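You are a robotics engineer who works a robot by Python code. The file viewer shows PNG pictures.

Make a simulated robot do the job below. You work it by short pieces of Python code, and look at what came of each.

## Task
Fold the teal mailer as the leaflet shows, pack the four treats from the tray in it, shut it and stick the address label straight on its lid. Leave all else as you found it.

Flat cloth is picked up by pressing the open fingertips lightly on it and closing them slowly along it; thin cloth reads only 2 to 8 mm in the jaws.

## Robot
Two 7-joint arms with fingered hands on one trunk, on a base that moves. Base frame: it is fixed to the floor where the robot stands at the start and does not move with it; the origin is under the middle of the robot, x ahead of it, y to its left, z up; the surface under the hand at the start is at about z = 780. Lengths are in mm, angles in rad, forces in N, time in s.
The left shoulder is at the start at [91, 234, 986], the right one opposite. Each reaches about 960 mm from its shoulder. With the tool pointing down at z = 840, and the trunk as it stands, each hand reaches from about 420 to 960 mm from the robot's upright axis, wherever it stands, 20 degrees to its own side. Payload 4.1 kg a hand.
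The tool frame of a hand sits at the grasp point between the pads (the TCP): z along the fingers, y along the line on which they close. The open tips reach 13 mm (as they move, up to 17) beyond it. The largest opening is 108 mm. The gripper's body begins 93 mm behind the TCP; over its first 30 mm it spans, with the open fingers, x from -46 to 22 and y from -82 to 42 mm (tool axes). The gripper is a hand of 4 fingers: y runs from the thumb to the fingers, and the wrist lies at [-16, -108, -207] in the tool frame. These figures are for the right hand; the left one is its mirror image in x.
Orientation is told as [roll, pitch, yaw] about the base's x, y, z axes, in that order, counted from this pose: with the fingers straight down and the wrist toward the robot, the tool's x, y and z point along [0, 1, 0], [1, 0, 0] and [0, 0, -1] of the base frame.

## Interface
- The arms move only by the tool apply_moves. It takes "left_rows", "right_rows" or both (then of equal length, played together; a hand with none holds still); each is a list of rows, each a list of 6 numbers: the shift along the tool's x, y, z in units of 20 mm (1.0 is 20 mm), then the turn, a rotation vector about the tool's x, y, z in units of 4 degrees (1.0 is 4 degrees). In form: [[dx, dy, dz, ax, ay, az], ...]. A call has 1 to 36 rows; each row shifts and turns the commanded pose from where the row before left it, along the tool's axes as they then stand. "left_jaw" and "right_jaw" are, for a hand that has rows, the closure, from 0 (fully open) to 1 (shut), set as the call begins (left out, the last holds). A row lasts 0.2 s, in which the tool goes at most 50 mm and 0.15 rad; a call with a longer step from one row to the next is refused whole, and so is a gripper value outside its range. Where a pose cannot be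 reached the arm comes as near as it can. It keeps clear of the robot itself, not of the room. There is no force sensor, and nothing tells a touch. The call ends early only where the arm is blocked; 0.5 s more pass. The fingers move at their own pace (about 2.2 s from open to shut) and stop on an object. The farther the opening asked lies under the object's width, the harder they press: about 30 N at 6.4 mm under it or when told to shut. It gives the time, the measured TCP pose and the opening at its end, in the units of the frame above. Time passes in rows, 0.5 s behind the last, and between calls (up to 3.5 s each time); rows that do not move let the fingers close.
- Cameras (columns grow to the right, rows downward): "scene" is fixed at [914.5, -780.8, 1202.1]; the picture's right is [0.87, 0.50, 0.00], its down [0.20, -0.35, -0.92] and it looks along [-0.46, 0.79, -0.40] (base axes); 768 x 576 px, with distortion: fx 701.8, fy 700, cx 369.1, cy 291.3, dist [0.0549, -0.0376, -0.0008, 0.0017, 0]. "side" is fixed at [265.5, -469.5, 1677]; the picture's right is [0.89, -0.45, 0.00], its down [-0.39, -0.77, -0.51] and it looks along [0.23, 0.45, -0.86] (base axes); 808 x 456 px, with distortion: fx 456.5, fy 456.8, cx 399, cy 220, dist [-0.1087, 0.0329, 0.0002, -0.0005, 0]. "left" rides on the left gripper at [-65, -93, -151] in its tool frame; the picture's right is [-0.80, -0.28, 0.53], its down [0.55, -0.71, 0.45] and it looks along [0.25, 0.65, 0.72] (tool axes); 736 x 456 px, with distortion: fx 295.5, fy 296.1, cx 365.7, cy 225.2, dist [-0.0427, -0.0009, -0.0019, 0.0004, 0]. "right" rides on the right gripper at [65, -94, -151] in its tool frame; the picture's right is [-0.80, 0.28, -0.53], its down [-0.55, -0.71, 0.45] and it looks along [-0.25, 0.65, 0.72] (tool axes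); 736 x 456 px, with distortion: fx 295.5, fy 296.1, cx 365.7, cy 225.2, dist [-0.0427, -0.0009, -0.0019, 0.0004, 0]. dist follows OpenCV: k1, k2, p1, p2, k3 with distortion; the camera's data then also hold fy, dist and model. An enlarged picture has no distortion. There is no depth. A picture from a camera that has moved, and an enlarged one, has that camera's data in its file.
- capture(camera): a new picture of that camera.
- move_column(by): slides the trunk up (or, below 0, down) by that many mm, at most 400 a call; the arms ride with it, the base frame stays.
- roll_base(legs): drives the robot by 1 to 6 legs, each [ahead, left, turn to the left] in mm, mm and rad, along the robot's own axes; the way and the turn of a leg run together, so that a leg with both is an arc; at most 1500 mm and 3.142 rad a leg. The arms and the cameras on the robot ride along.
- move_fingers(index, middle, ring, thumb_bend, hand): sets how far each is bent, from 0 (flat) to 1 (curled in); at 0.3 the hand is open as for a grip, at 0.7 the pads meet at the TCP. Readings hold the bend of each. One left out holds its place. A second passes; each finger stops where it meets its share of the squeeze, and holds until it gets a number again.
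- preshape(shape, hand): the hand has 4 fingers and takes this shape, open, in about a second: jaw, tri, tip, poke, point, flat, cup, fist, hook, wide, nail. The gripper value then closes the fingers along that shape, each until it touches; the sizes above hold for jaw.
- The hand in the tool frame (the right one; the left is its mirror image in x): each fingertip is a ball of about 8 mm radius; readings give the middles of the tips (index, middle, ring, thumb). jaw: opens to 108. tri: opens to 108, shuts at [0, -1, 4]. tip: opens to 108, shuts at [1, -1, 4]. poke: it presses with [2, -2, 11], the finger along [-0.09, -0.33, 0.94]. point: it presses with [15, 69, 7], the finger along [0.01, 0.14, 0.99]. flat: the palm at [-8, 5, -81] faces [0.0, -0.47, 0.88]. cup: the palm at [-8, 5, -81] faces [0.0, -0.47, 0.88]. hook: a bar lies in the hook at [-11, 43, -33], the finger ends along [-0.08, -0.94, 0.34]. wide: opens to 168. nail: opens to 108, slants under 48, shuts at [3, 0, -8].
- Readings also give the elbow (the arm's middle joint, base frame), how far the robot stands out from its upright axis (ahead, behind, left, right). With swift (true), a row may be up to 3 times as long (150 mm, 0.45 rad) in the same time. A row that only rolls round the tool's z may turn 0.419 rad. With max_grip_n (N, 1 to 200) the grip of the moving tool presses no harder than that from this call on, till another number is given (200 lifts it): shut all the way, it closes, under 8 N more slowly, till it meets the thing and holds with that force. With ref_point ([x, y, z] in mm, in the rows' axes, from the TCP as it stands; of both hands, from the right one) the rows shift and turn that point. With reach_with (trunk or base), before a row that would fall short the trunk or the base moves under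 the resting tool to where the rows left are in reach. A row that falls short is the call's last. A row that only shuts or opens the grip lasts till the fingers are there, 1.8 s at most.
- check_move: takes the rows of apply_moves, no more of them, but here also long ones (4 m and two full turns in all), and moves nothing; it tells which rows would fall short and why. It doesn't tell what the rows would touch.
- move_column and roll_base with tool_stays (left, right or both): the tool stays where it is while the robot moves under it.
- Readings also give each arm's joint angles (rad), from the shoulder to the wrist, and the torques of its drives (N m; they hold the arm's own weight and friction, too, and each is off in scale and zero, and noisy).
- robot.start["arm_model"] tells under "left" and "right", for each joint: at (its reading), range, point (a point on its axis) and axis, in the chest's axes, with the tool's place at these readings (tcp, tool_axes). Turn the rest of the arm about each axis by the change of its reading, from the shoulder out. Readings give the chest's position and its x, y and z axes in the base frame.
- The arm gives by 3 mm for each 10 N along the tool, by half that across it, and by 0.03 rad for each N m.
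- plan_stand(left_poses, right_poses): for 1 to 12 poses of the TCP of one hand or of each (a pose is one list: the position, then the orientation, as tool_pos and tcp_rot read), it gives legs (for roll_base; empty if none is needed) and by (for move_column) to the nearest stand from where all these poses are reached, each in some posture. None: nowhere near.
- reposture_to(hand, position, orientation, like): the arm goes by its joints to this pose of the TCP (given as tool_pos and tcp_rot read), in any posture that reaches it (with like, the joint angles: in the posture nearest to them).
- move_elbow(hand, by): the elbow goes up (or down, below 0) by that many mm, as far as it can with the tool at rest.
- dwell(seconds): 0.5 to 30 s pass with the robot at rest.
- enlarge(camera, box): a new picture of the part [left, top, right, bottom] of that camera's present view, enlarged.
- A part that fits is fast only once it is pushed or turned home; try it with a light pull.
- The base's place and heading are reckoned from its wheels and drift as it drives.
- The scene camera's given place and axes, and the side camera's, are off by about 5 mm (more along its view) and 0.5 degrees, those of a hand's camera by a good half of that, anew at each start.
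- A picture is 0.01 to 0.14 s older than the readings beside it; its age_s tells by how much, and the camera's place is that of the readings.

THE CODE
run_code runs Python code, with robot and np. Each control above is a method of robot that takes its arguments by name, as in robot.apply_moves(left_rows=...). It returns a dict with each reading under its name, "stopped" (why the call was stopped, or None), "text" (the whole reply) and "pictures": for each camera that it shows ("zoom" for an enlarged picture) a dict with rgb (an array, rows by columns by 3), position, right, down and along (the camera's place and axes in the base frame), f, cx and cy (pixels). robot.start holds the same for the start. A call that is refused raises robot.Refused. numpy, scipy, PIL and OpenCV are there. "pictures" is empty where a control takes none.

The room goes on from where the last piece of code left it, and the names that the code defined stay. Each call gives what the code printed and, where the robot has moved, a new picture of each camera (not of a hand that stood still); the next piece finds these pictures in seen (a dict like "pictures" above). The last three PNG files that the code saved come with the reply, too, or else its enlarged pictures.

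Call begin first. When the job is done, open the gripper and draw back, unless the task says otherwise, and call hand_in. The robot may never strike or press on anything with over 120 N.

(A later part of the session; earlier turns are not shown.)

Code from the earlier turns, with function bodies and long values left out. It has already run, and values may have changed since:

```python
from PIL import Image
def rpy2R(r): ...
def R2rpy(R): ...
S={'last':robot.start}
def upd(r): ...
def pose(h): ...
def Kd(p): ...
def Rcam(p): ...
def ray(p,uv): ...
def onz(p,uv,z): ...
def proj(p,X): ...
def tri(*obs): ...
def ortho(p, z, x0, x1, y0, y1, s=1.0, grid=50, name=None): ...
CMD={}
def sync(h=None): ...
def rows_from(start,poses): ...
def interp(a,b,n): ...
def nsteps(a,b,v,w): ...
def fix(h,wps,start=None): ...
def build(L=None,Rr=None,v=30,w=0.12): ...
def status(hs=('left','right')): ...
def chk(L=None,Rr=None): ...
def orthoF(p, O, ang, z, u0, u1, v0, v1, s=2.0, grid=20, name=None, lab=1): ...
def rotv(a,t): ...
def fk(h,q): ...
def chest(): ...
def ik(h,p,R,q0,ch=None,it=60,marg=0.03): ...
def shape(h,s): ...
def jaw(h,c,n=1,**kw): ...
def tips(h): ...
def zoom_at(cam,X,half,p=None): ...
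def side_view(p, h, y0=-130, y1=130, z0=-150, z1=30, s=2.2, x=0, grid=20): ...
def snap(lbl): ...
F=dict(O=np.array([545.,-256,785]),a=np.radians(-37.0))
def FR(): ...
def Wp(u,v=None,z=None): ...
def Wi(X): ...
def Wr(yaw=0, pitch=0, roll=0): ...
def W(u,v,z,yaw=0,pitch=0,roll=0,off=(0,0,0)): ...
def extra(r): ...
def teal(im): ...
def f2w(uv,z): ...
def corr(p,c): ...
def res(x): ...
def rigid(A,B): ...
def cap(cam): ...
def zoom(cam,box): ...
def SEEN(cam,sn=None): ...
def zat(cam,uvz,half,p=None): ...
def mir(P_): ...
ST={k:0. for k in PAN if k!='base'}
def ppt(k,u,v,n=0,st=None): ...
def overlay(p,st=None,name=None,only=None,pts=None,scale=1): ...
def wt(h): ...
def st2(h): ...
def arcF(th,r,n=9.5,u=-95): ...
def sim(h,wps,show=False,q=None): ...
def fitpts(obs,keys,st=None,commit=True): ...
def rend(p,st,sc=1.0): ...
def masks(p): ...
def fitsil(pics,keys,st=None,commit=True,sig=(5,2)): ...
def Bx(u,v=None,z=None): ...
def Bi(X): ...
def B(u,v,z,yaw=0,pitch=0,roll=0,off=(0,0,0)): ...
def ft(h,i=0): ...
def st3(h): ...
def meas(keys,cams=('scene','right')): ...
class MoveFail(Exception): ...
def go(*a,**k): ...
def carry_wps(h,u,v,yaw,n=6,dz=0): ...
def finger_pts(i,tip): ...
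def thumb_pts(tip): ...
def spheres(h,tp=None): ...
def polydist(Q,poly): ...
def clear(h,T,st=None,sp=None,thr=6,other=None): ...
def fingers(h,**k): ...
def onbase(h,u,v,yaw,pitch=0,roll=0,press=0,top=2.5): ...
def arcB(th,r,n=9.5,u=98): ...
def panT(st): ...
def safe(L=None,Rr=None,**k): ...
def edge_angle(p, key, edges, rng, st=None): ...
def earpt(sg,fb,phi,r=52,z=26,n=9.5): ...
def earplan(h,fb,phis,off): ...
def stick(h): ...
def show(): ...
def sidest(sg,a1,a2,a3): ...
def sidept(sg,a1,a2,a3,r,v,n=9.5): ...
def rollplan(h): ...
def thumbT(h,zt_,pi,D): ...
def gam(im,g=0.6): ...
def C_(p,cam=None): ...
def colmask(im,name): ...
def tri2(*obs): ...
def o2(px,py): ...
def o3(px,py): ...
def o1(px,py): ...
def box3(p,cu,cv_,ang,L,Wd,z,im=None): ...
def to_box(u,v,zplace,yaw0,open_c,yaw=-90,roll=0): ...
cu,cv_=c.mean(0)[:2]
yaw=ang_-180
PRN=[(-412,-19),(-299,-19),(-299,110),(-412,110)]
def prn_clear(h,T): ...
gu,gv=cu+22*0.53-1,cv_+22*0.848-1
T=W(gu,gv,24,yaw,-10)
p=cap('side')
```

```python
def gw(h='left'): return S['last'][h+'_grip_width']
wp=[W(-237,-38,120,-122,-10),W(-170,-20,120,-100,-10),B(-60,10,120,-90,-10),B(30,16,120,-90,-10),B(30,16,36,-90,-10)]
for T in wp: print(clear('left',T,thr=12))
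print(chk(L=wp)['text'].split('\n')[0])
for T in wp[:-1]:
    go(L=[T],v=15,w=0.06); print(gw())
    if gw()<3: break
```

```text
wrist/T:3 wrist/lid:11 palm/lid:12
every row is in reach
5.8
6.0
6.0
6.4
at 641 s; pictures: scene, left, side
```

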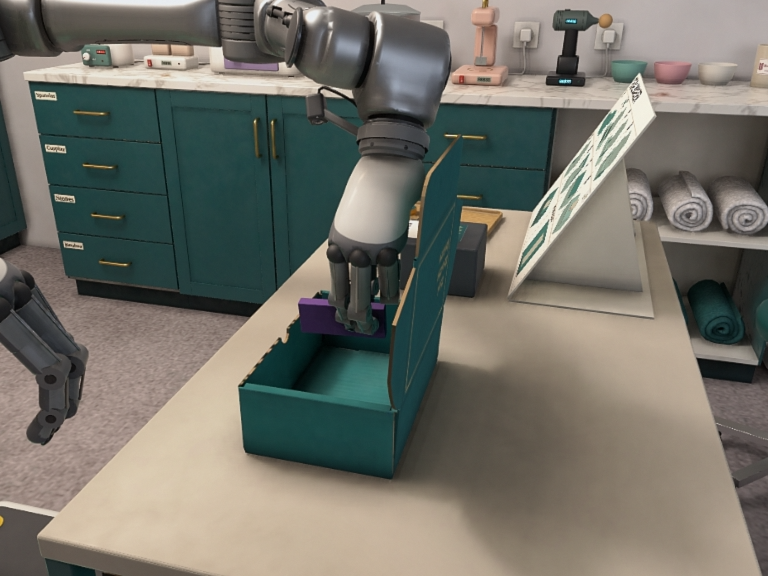

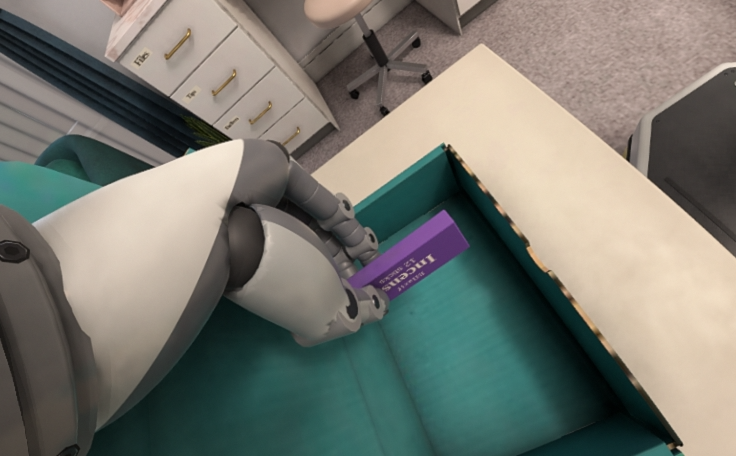

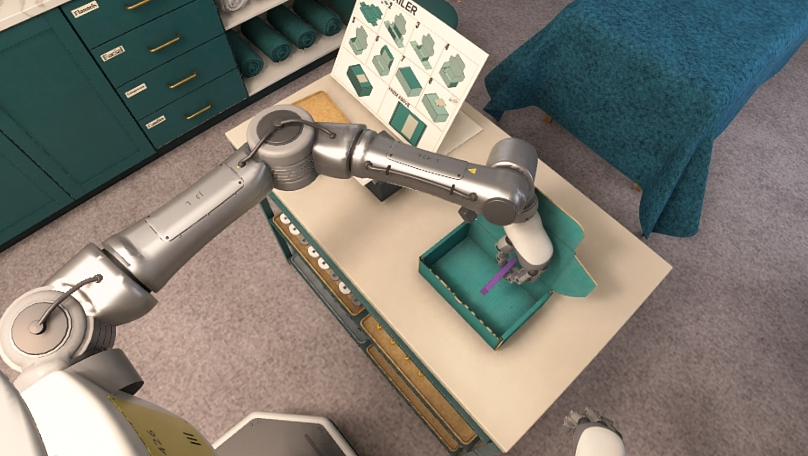

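```python
for r in (-6,6):
    T=B(32,16,36,-90,-10,r); print(r,np.round(Wi(T[0]+T[1]@np.array([16,-108,-207.]))),np.round(Wi(T[0]+T[1]@np.array([-64,0,24.]))),np.round(Wi(T[0]+T[1]@np.array([20,0,24.]))),clear('left',T,thr=25))
```

```text
-6 [-39.  54. 256.] [ 29. -50.  19.] [27. 33. 10.] wrist/T:-21 wrist/lid:-7 palm/lid:-2 ringP/lid:13 palm/T:13 ringP/B:16 ringM/B:17 ringM/lid:17 midP/R3:17
6 [-38.  10. 259.] [ 27. -45.   6.] [28. 38. 15.] midP/R3:17 midM/R3:18 midP/R2:18 idxT/base:18 midM/R2:20 midT/base:20 idxT/table:21 midP/BR:22 midM/BR:22
at 641 s; pictures: none, as the robot has not moved
```

```python
safe(L=[B(32,14,120,-90,-10,5),B(32,14,45,-90,-10,5)],v=12,w=0.05)
for z in (37,34,31,28):
    go(L=[B(32,14,z,-90,-10,5)],v=4); print(z,np.round(Wi(pose('left')[0])-Wi(CMD['left'][0]),1),gw())
st3('left')
```

```text
37 [ 1.5  3.7 -1.7] 6.8
34 [-0.1  3.3 -1. ] 6.7
31 [ 0.5  5.3 -0.9] 6.6
28 [ 1.1  4.3 -0.7] 6.3
left tcp [33.1 18.3 27.3] err [ 1.1  4.3 -0.7] tips [[42.6, 9.2, 21.0], [41.7, 27.4, 21.4], [42.1, 38.3, 100.2], [19.3, 18.3, 26.8]] w 6.3 q [ 1.38  0.48 -1.36  1.34  1.63 -0.97 -0.54]
at 646 s; pictures: scene, left, side
```

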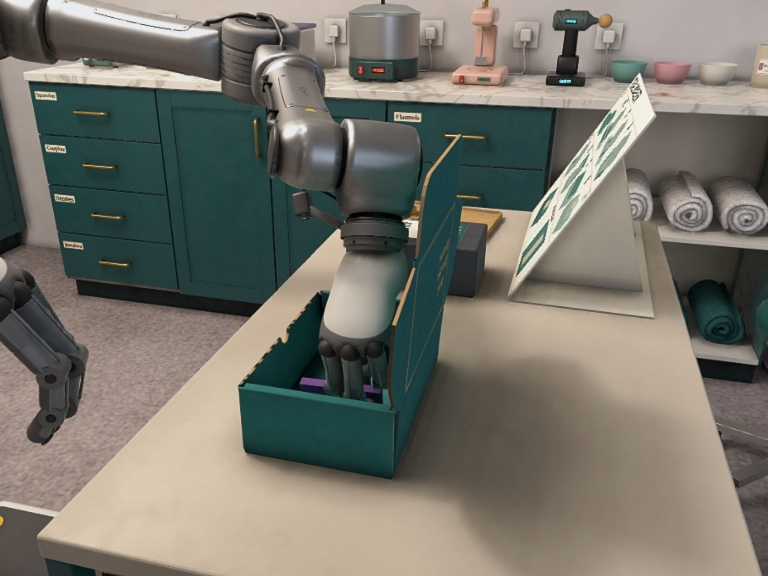

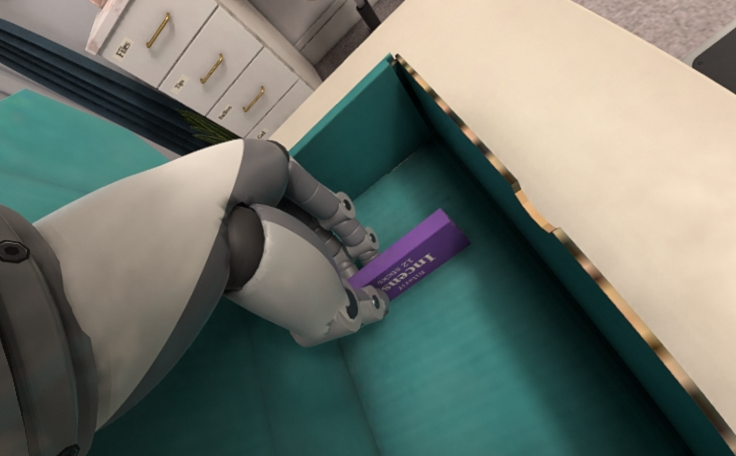

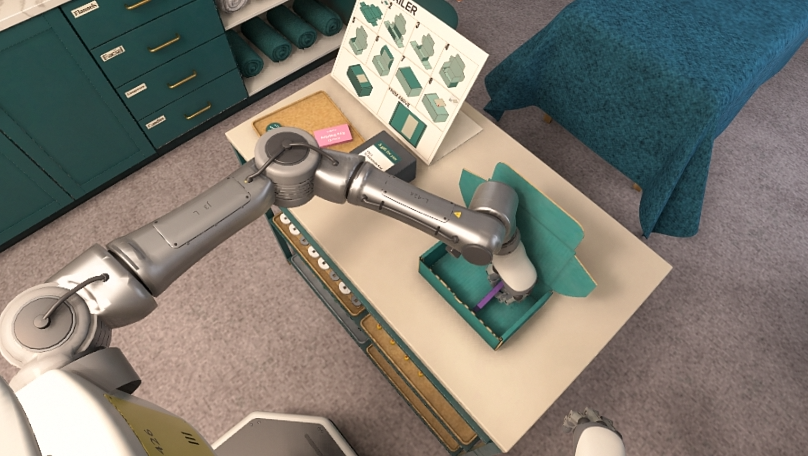

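```python
go(L=[B(31,13,26,-90,-10,5)],v=3); st3('left')
jaw('left',0.68,n=4); st3('left'); print(clear('left',CMD['left'],thr=15))
go(L=[B(30,13,70,-90,-10,5)],v=8); st3('left')
```

```text
left tcp [32.8 18.3 27.2] err [1.8 5.3 1.2] tips [[42.3, 9.2, 20.9], [41.4, 27.4, 21.4], [41.6, 38.3, 100.1], [19.0, 18.3, 26.6]] w 6.3 q [ 1.38  0.48 -1.36  1.35  1.62 -0.97 -0.53]
left tcp [32.  18.3 25.2] err [ 1.   5.3 -0.8] tips [[56.0, 9.8, 16.3], [55.8, 27.6, 17.8], [34.7, 40.0, 87.7], [5.4, 20.6, 27.0]] w 34.9 q [ 1.37  0.49 -1.36  1.35  1.62 -0.97 -0.53]
idxT/base:6 midP/R3:6 midM/R3:7 midT/base:8 idxT/table:9 midP/R2:10 midT/table:11 idxD/base:11 midP/BR:11
left tcp [32.4 16.6 70.2] err [2.4 3.6 0.2] tips [[56.4, 8.2, 61.3], [56.2, 26.0, 62.8], [34.9, 38.4, 132.7], [5.8, 18.9, 71.9]] w 34.9 q [ 1.42  0.52 -1.32  1.39  1.65 -1.02 -0.5 ]
at 650 s; pictures: scene, left, side
```

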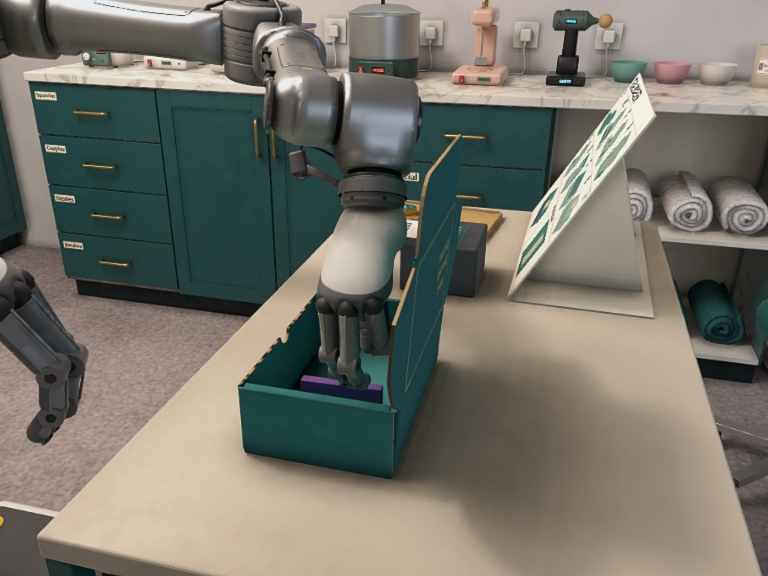

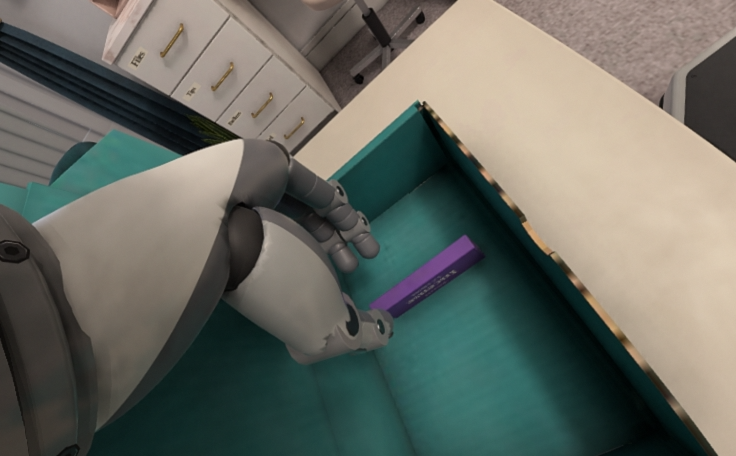

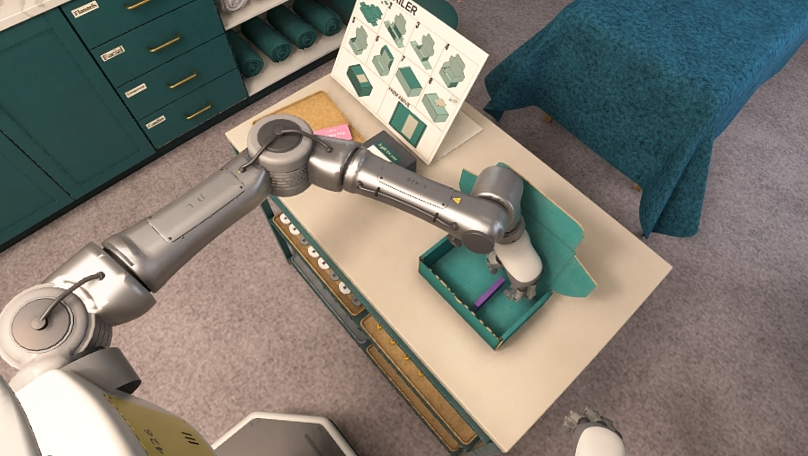

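```python
jaw('left',0.92,n=3)
wp=[B(-8,-8,70,-90,-5,3),B(-8,-8,35,-90,-5,3),B(28,-8,35,-90,-5,3)]
for T in wp: print(clear('left',T,thr=12))
safe(L=wp[:2],v=12); go(L=wp[2:],v=6); st3('left')
go(L=[B(20,-8,130,-90,-5,3)],v=20)
```

```text
left tcp [29.  -3.5 34.2] err [ 1.   4.5 -0.8] tips [[40.0, -11.8, 29.5], [40.8, 7.3, 29.9], [26.7, 20.1, 95.2], [16.0, -3.4, 31.6]] w 10.1 q [ 1.31  0.55 -1.28  1.46  1.63 -0.96 -0.52]
at 657 s; pictures: scene, left, side
```

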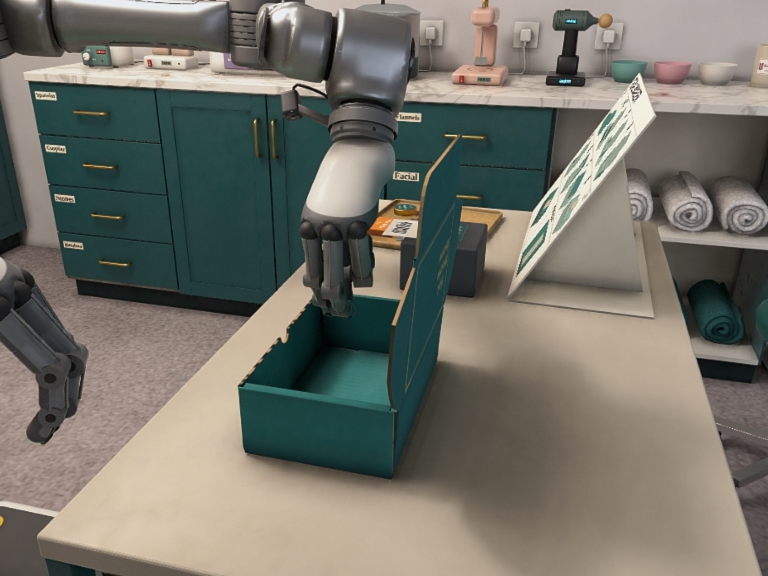

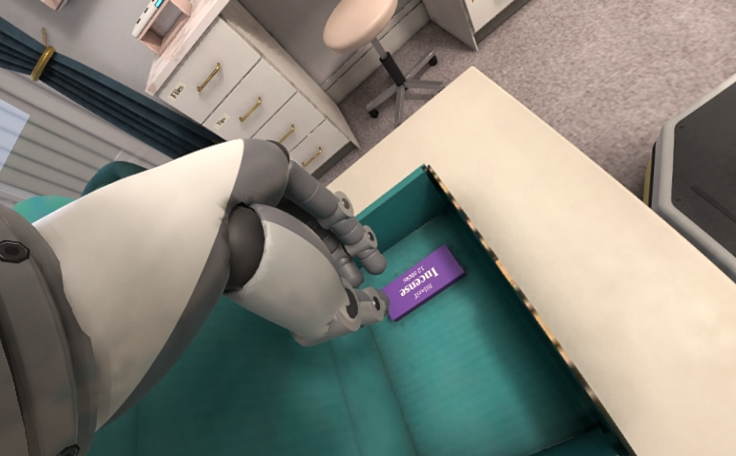

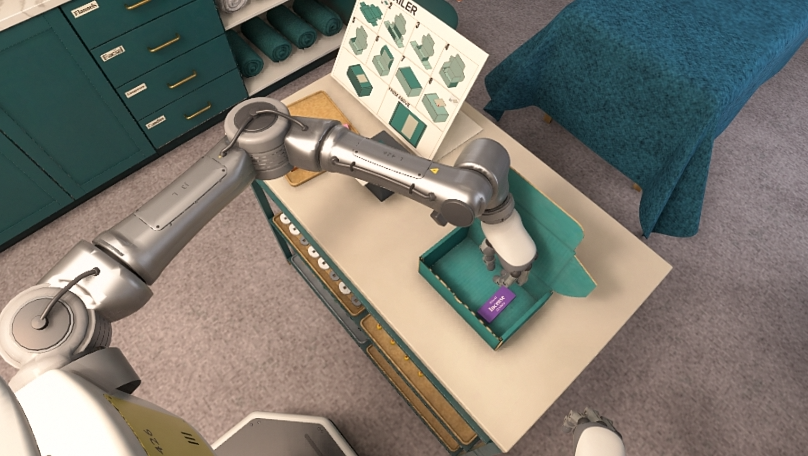

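```python
wp=[B(-100,-30,150,-90),W(-300,-90,170,-45),W(-450,-60,170,20),W(-532,10,110,67)]
print(sim('left',wp)); 
for T in wp: print(clear('left',T,thr=20),prn_clear('left',T))
safe(L=wp,v=35,w=0.14,lj=0.3); st3('left')
p=cap('left'); orthoF(p,F['O'],F['a'],781+16.5,-700,-460,-170,90,3,name='/tmp/a.png')
p=cap('side'); orthoF(p,F['O'],F['a'],781+16.5,-700,-460,-170,90,3,name='/tmp/b.png');
```

```text
(0.0, 0.37, [1.09, 1.25, -1.22, 1.59, 0.91, -1.5, 1.82], [[-544.0, -372.0, 349.0], [-516.0, -268.0, 326.0], [-439.0, -47.0, 317.0], [-469.0, -34.0, 273.0]])
 ('thT', 191.3)
 ('midT', 97.6)
 ('idxT', 92.7)
 ('thT', 104.3)
left tcp [-532.1   11.4  109.6] err [-0.1  1.4 -0.4] tips [[-570.0, 37.1, 105.8], [-577.4, 19.9, 105.5], [-535.4, -16.6, 168.6], [-492.7, -10.7, 106.1]] w 75.8 q [ 1.06  1.24 -1.17  1.6   0.89 -1.52  1.82]
at 663 s; pictures: scene, left, side, a.png, b.png
```

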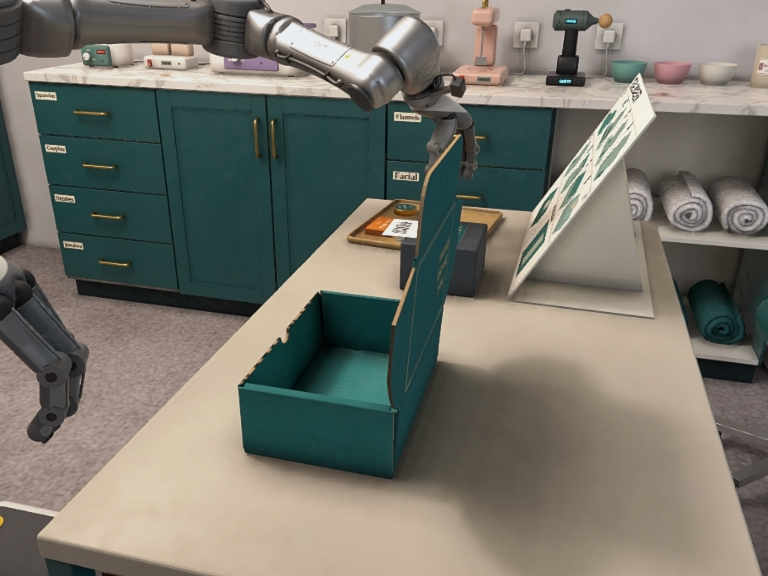

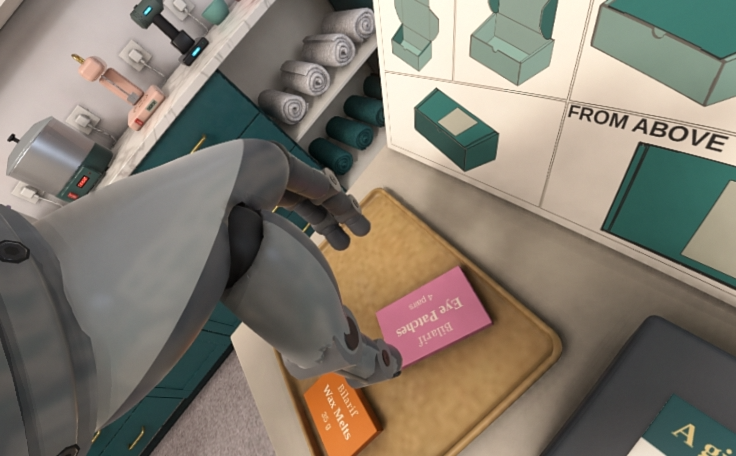

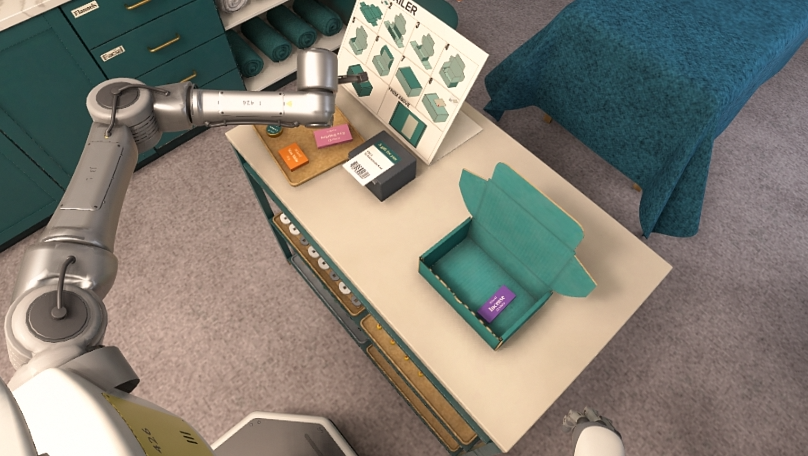

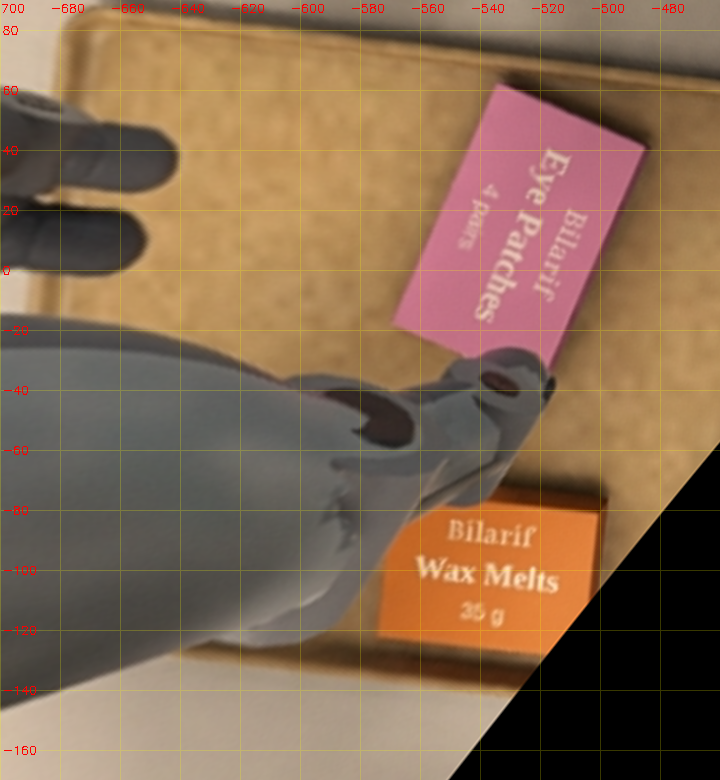

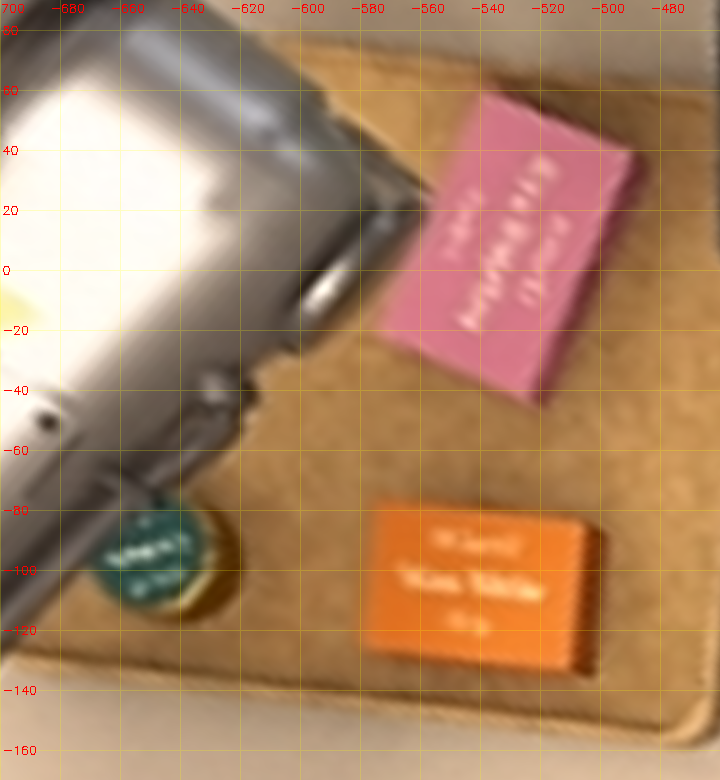

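```python
gu,gv,yaw=-529.5,10.0,66.5
def WL(z,du=0,dv=0,pitch=0): return W(gu+du,gv+dv,z,yaw,pitch)
print(prn_clear('left',WL(16)))
safe(L=[WL(40)],v=15); go(L=[WL(24)],v=6); st3('left')
p=cap('left'); orthoF(p,F['O'],F['a'],781+16.5,-600,-460,-60,80,5,name='/tmp/a.png')
print(np.round(Wi(pose('left')[0])-Wi(CMD['left'][0]),1))
```

```text
('thP', 64.8)
left tcp [-526.8   10.9   25.6] err [2.7 0.9 1.6] tips [[-564.4, 37.0, 21.7], [-571.9, 19.9, 21.4], [-530.4, -16.9, 84.7], [-487.6, -11.5, 22.2]] w 75.8 q [ 0.95  1.17 -1.19  1.54  0.79 -1.43  1.87]
[2.7 0.9 1.6]
at 666 s; pictures: scene, left, side, a.png
```

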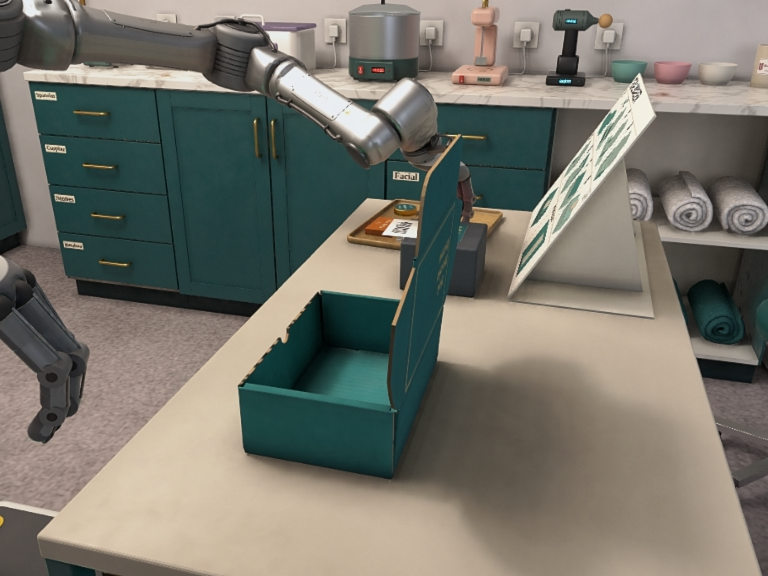

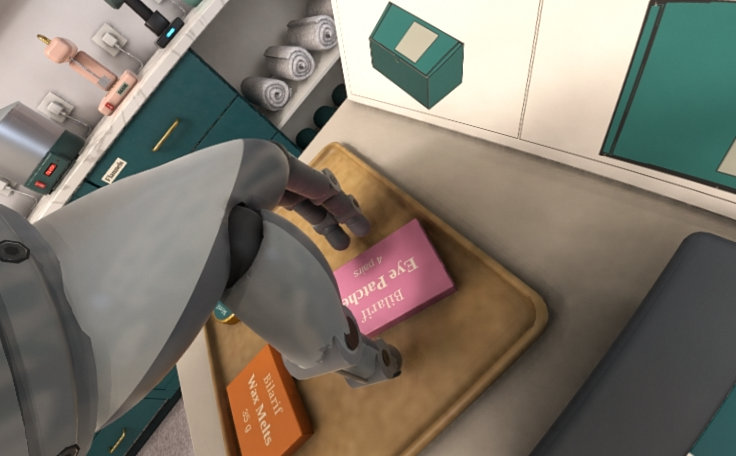

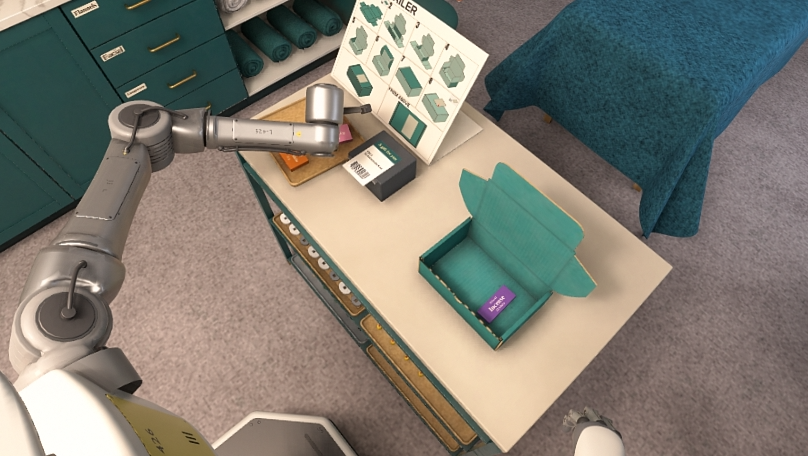

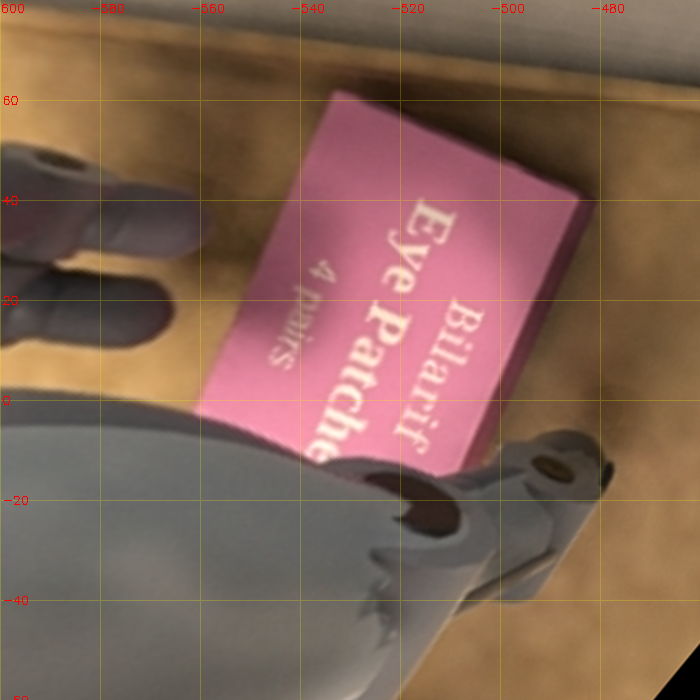

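```python
for z in (19,17,15.5,14):
    go(L=[WL(z)],v=3); print(z,np.round(Wi(pose('left')[0])-Wi(CMD['left'][0]),1),np.round(wt('left')[:,2],1))
jaw('left',1.0,n=8,max_grip_n=15); st3('left')
p0=cap('left'); Image.fromarray(p0['rgb']).save('/tmp/a.png')
go(L=[WL(35)],v=4); st3('left')
p1=cap('left'); Image.fromarray(p1['rgb']).save('/tmp/b.png')
upd(robot.dwell(seconds=5)); st3('left')
```

```text
19 [1.4 1.1 1.7] [16.8 16.6 79.8 17.3]
17 [2.  2.1 0.6] [13.7 13.5 76.7 14.2]
15.5 [2.1 0.6 3.6] [15.2 15.  78.2 15.7]
14 [1.5 1.2 1.9] [12.1 11.8 75.  12.4]
left tcp [-527.9   11.2   15.6] err [1.6 1.2 1.6] tips [[-552.4, 32.1, 12.1], [-560.2, 15.7, 11.5], [-533.9, -15.2, 87.1], [-497.2, -5.1, 12.7]] w 49.1 q [ 0.94  1.16 -1.19  1.52  0.78 -1.42  1.87]
left tcp [-528.3   12.2   36.3] err [1.2 2.2 1.3] tips [[-552.7, 33.2, 32.8], [-560.5, 14.8, 32.5], [-534.3, -15.3, 107.4], [-497.6, -4.1, 33.5]] w 48.5 q [ 0.96  1.18 -1.17  1.55  0.8  -1.45  1.86]
left tcp [-528.4   12.3   36.2] err [1.1 2.3 1.2] tips [[-552.0, 33.3, 31.4], [-560.2, 16.7, 33.1], [-534.4, -15.3, 107.3], [-497.7, -4.1, 33.4]] w 48.4 q [ 0.96  1.18 -1.17  1.55  0.8  -1.45  1.86]
at 678 s; pictures: scene, left, side, a.png, b.png
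```

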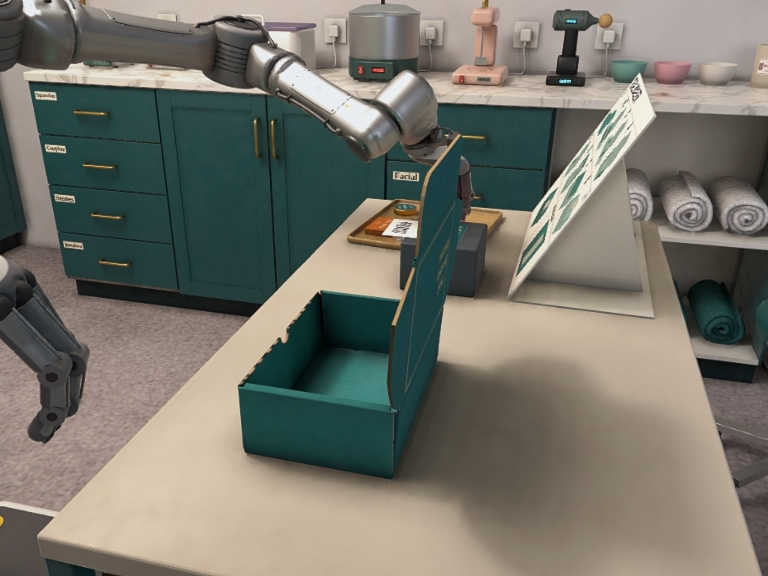

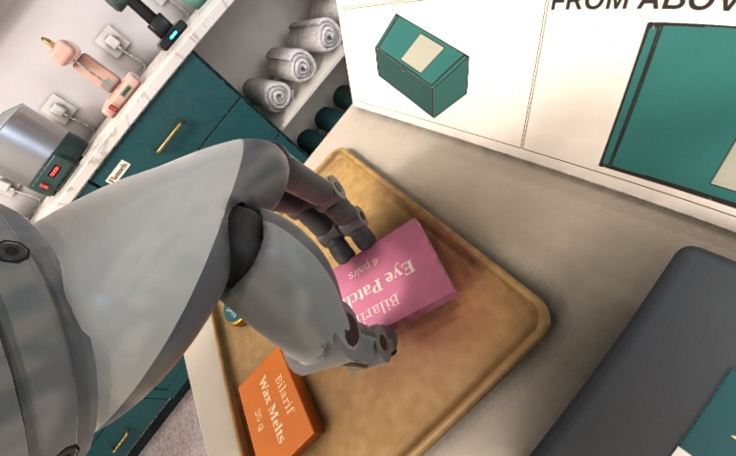

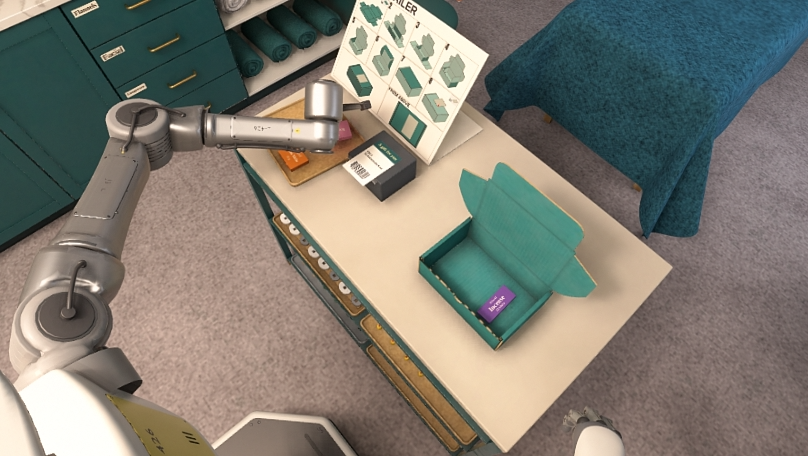

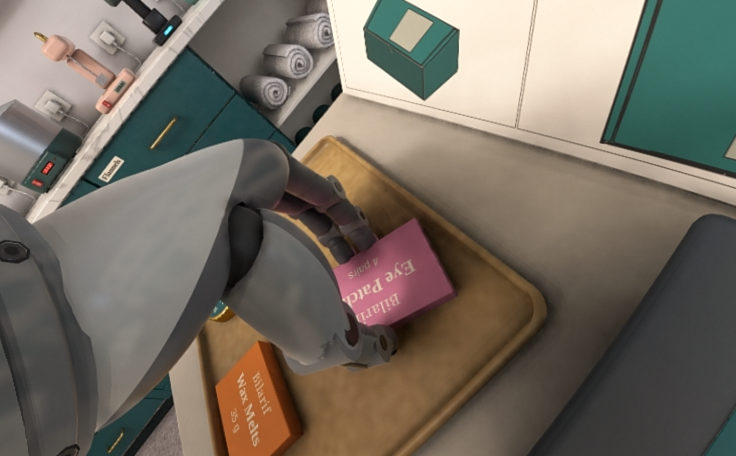

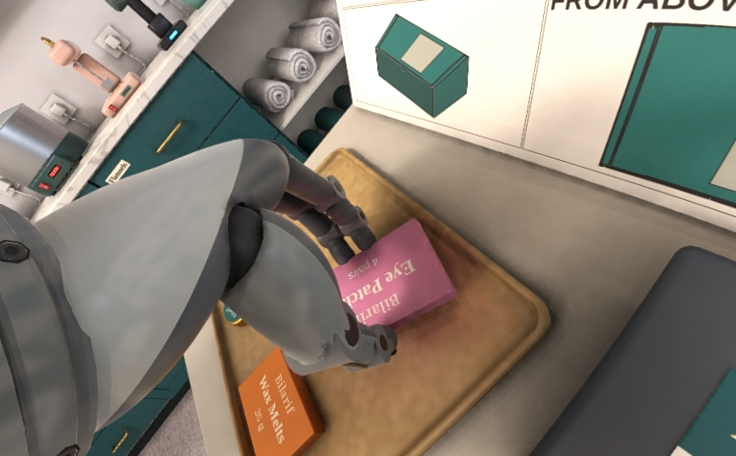

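```python
def carry(wp,wmin,v=16,w=0.08):
    c=chk(L=wp)['text'].split('\n')[0]
    if not c.startswith('every'): raise MoveFail(c)
    for T in wp:
        go(L=[T],v=v,w=w); print(gw(),np.round(ft('left',0),1),np.round(ft('left',3),1))
        if gw()<wmin: raise MoveFail('lost')
wp=[W(-525,-20,48,60),W(-490,-105,50,15),W(-400,-125,50,-45),W(-200,-70,55,-90),W(-190,-40,112,-90),B(-8,0,112,-90,0,2)]
for T in wp: print(clear('left',T,thr=20),prn_clear('left',T))
print(sim('left',wp))
carry(wp,44)
```

```text
('thP', 70.4)
 ('idxP', 81.1)
 ('midP', 52.2)
 ('thM', 69.5)
 ('thT', 75.4)
 ('thD', 250.3)
(0.1, 0.44, [1.42, 0.69, -1.27, 1.49, 1.88, -0.96, -0.62], [[-360.0, -231.0, 353.0], [-283.0, -152.0, 349.0], [-116.0, 9.0, 319.0], [-83.0, 11.0, 276.0]])
48.4 [-10.   30.    4.8] [  2.9 -34.7   2.8]
48.4 [-10.   30.    4.8] [  2.9 -34.7   2.8]
48.3 [-10.   30.    4.8] [  2.9 -34.7   2.8]
48.3 [-10.   30.    4.8] [  2.9 -34.7   2.8]
48.3 [-10.   30.    4.8] [  2.9 -34.7   2.8]
47.9 [-10.   30.    4.8] [  2.9 -34.7   2.8]
at 694 s; pictures: scene, left, side
```

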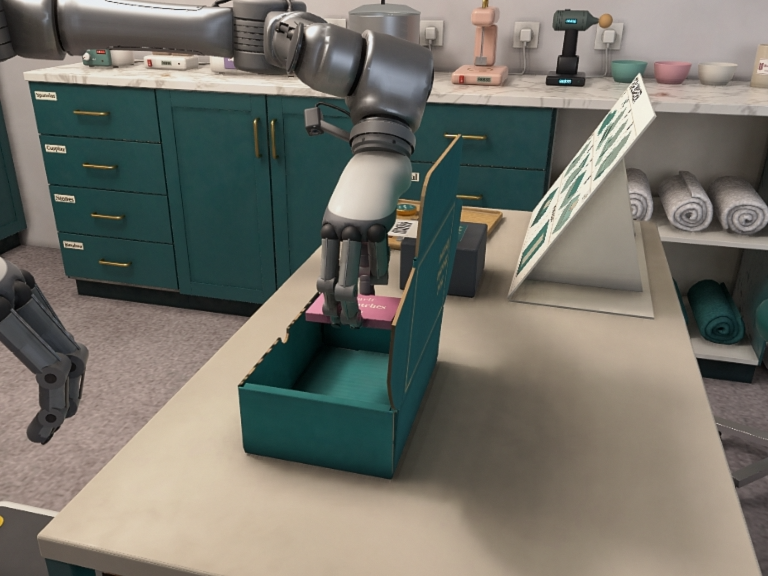

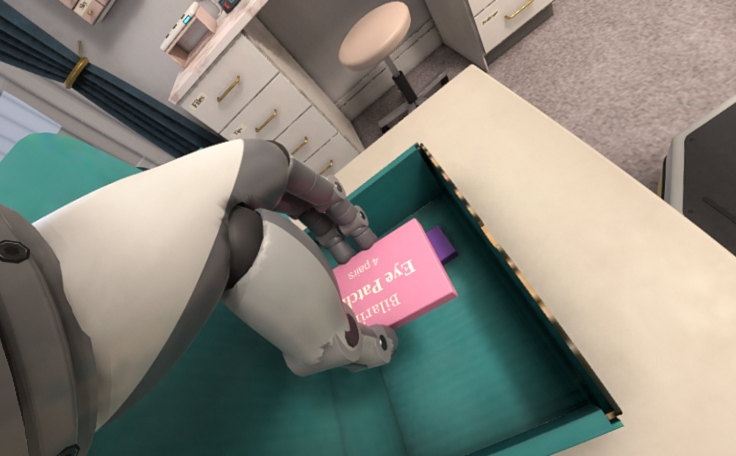

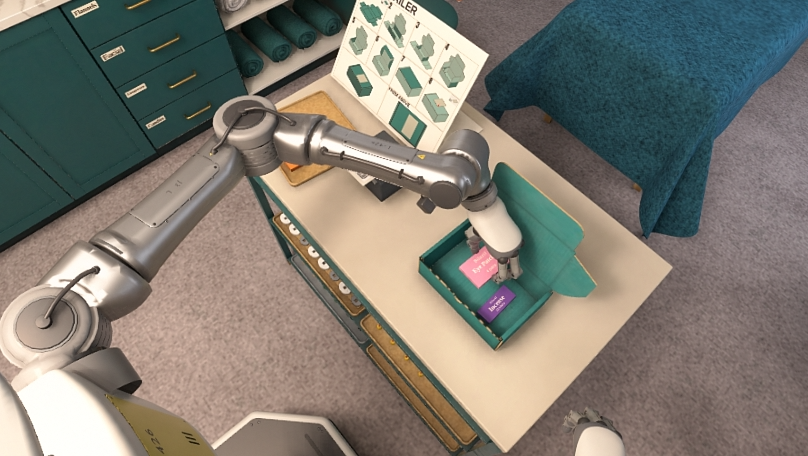

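```python
p=cap('side'); orthoF(p,F['O'],F['a'],781+14.5,-130,130,-90,90,3,name='/tmp/a.png')
def place(u,v,zp,open_c,yaw=-90,pitch=0,roll=2):
    for z in (100,60,zp+10): print(z,clear('left',B(u,v,z,yaw,pitch,roll),thr=10))
    safe(L=[B(u,v,105,yaw,pitch,roll),B(u,v,zp+10,yaw,pitch,roll)],v=12)
    for z in (zp+3,zp+1,zp-1):
        go(L=[B(u,v,z,yaw,pitch,roll)],v=3); print(z,np.round(Wi(pose('left')[0])-Wi(CMD['left'][0]),1),np.round(wt('left')[:,2],1),gw())
    jaw('left',open_c,n=4); st3('left')
    go(L=[B(u,v,zp+20,yaw,pitch,roll)],v=6); go(L=[B(u,v,125,yaw,pitch,roll)],v=20)
place(-12,-2,14,0.42)
```

```text
100 
60 
24 idxT/base:8
17 [1.5 2.  0.8] [12.6 15.  89.9 15.2] 47.9
15 [2.4 1.2 0.6] [10.3 12.8 87.7 13. ] 47.9
13 [3.3 1.2 0.8] [ 8.6 11.1 85.9 11.1] 48.3
left tcp [-8.2 -1.2 13.5] err [3.8 0.8 0.5] tips [[33.9, -10.2, 8.6], [30.0, 7.9, 9.9], [-15.5, 23.8, 75.1], [-47.8, 2.7, 10.2]] w 63.7 q [ 1.23  0.63 -1.23  1.46  1.71 -0.92 -0.66]
at 703 s; pictures: scene, left, side, a.png
```

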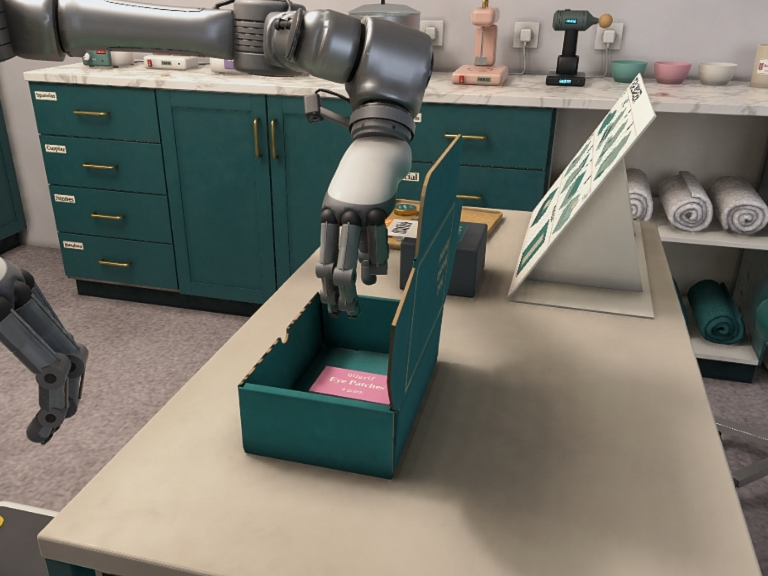

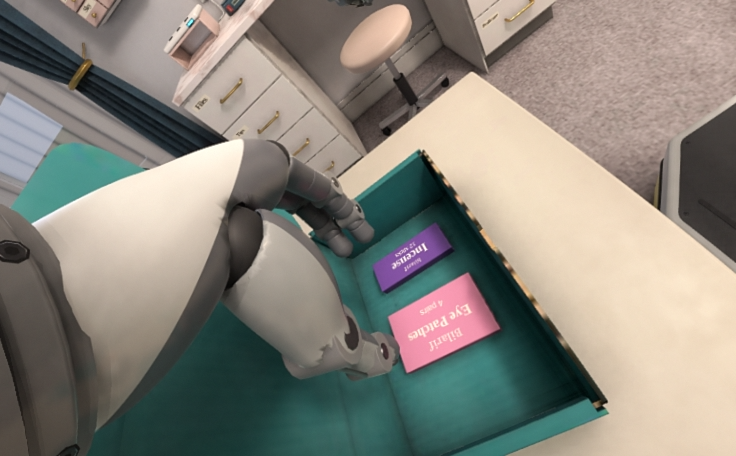

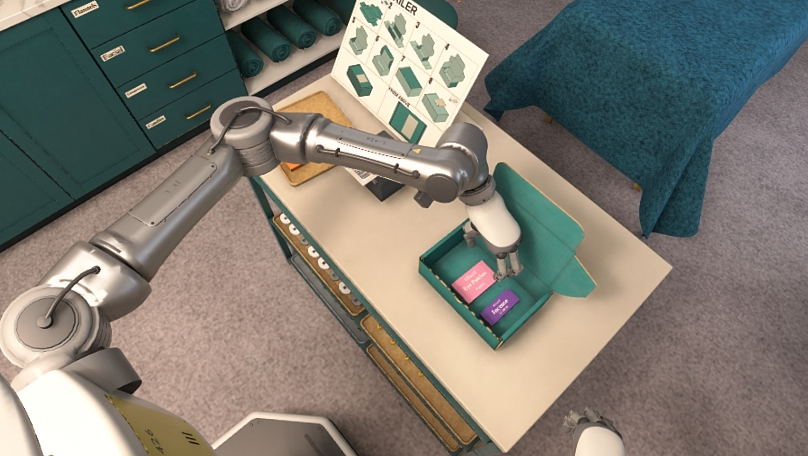

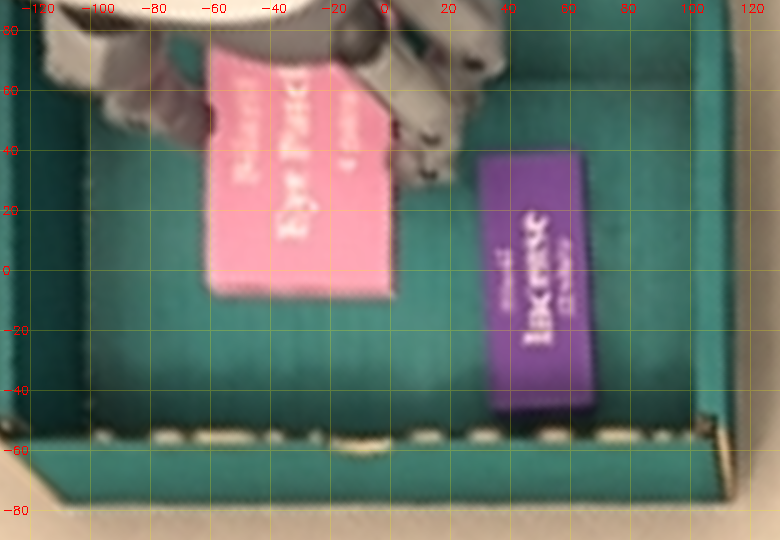

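```python
gu,gv,yaw=-540,-104,-95.5
wp=[W(-190,-50,130,-90),W(-400,-115,120,-92),WL(80),WL(40)]
print(sim('left',wp)); 
for T in wp: print(clear('left',T,thr=20),prn_clear('left',T))
safe(L=wp,v=30,w=0.14,lj=0.15); go(L=[WL(27)],v=6); st3('left')
p=cap('left'); orthoF(p,F['O'],F['a'],781+16.5,-680,-460,-170,-30,4,name='/tmp/a.png');
```

```text
(0.0, 0.42, [0.91, 1.28, -0.93, 1.1, 2.17, -1.55, -1.72], [[-559.0, -401.0, 322.0], [-592.0, -296.0, 309.0], [-646.0, -77.0, 247.0], [-613.0, -81.0, 203.0]])
 ('thT', 82.1)
 ('midT', 89.2)
 ('midM', 102.2)
 ('midP', 97.0)
left tcp [-538.2 -102.4   27.2] err [1.8 1.6 0.2] tips [[-486.6, -115.4, 23.0], [-484.6, -98.8, 23.2], [-542.5, -74.7, 87.9], [-591.7, -91.7, 24.2]] w 92.6 q [ 0.93  1.3  -0.98  1.14  2.21 -1.52 -1.7 ]
at 710 s; pictures: scene, left, side, a.png
```

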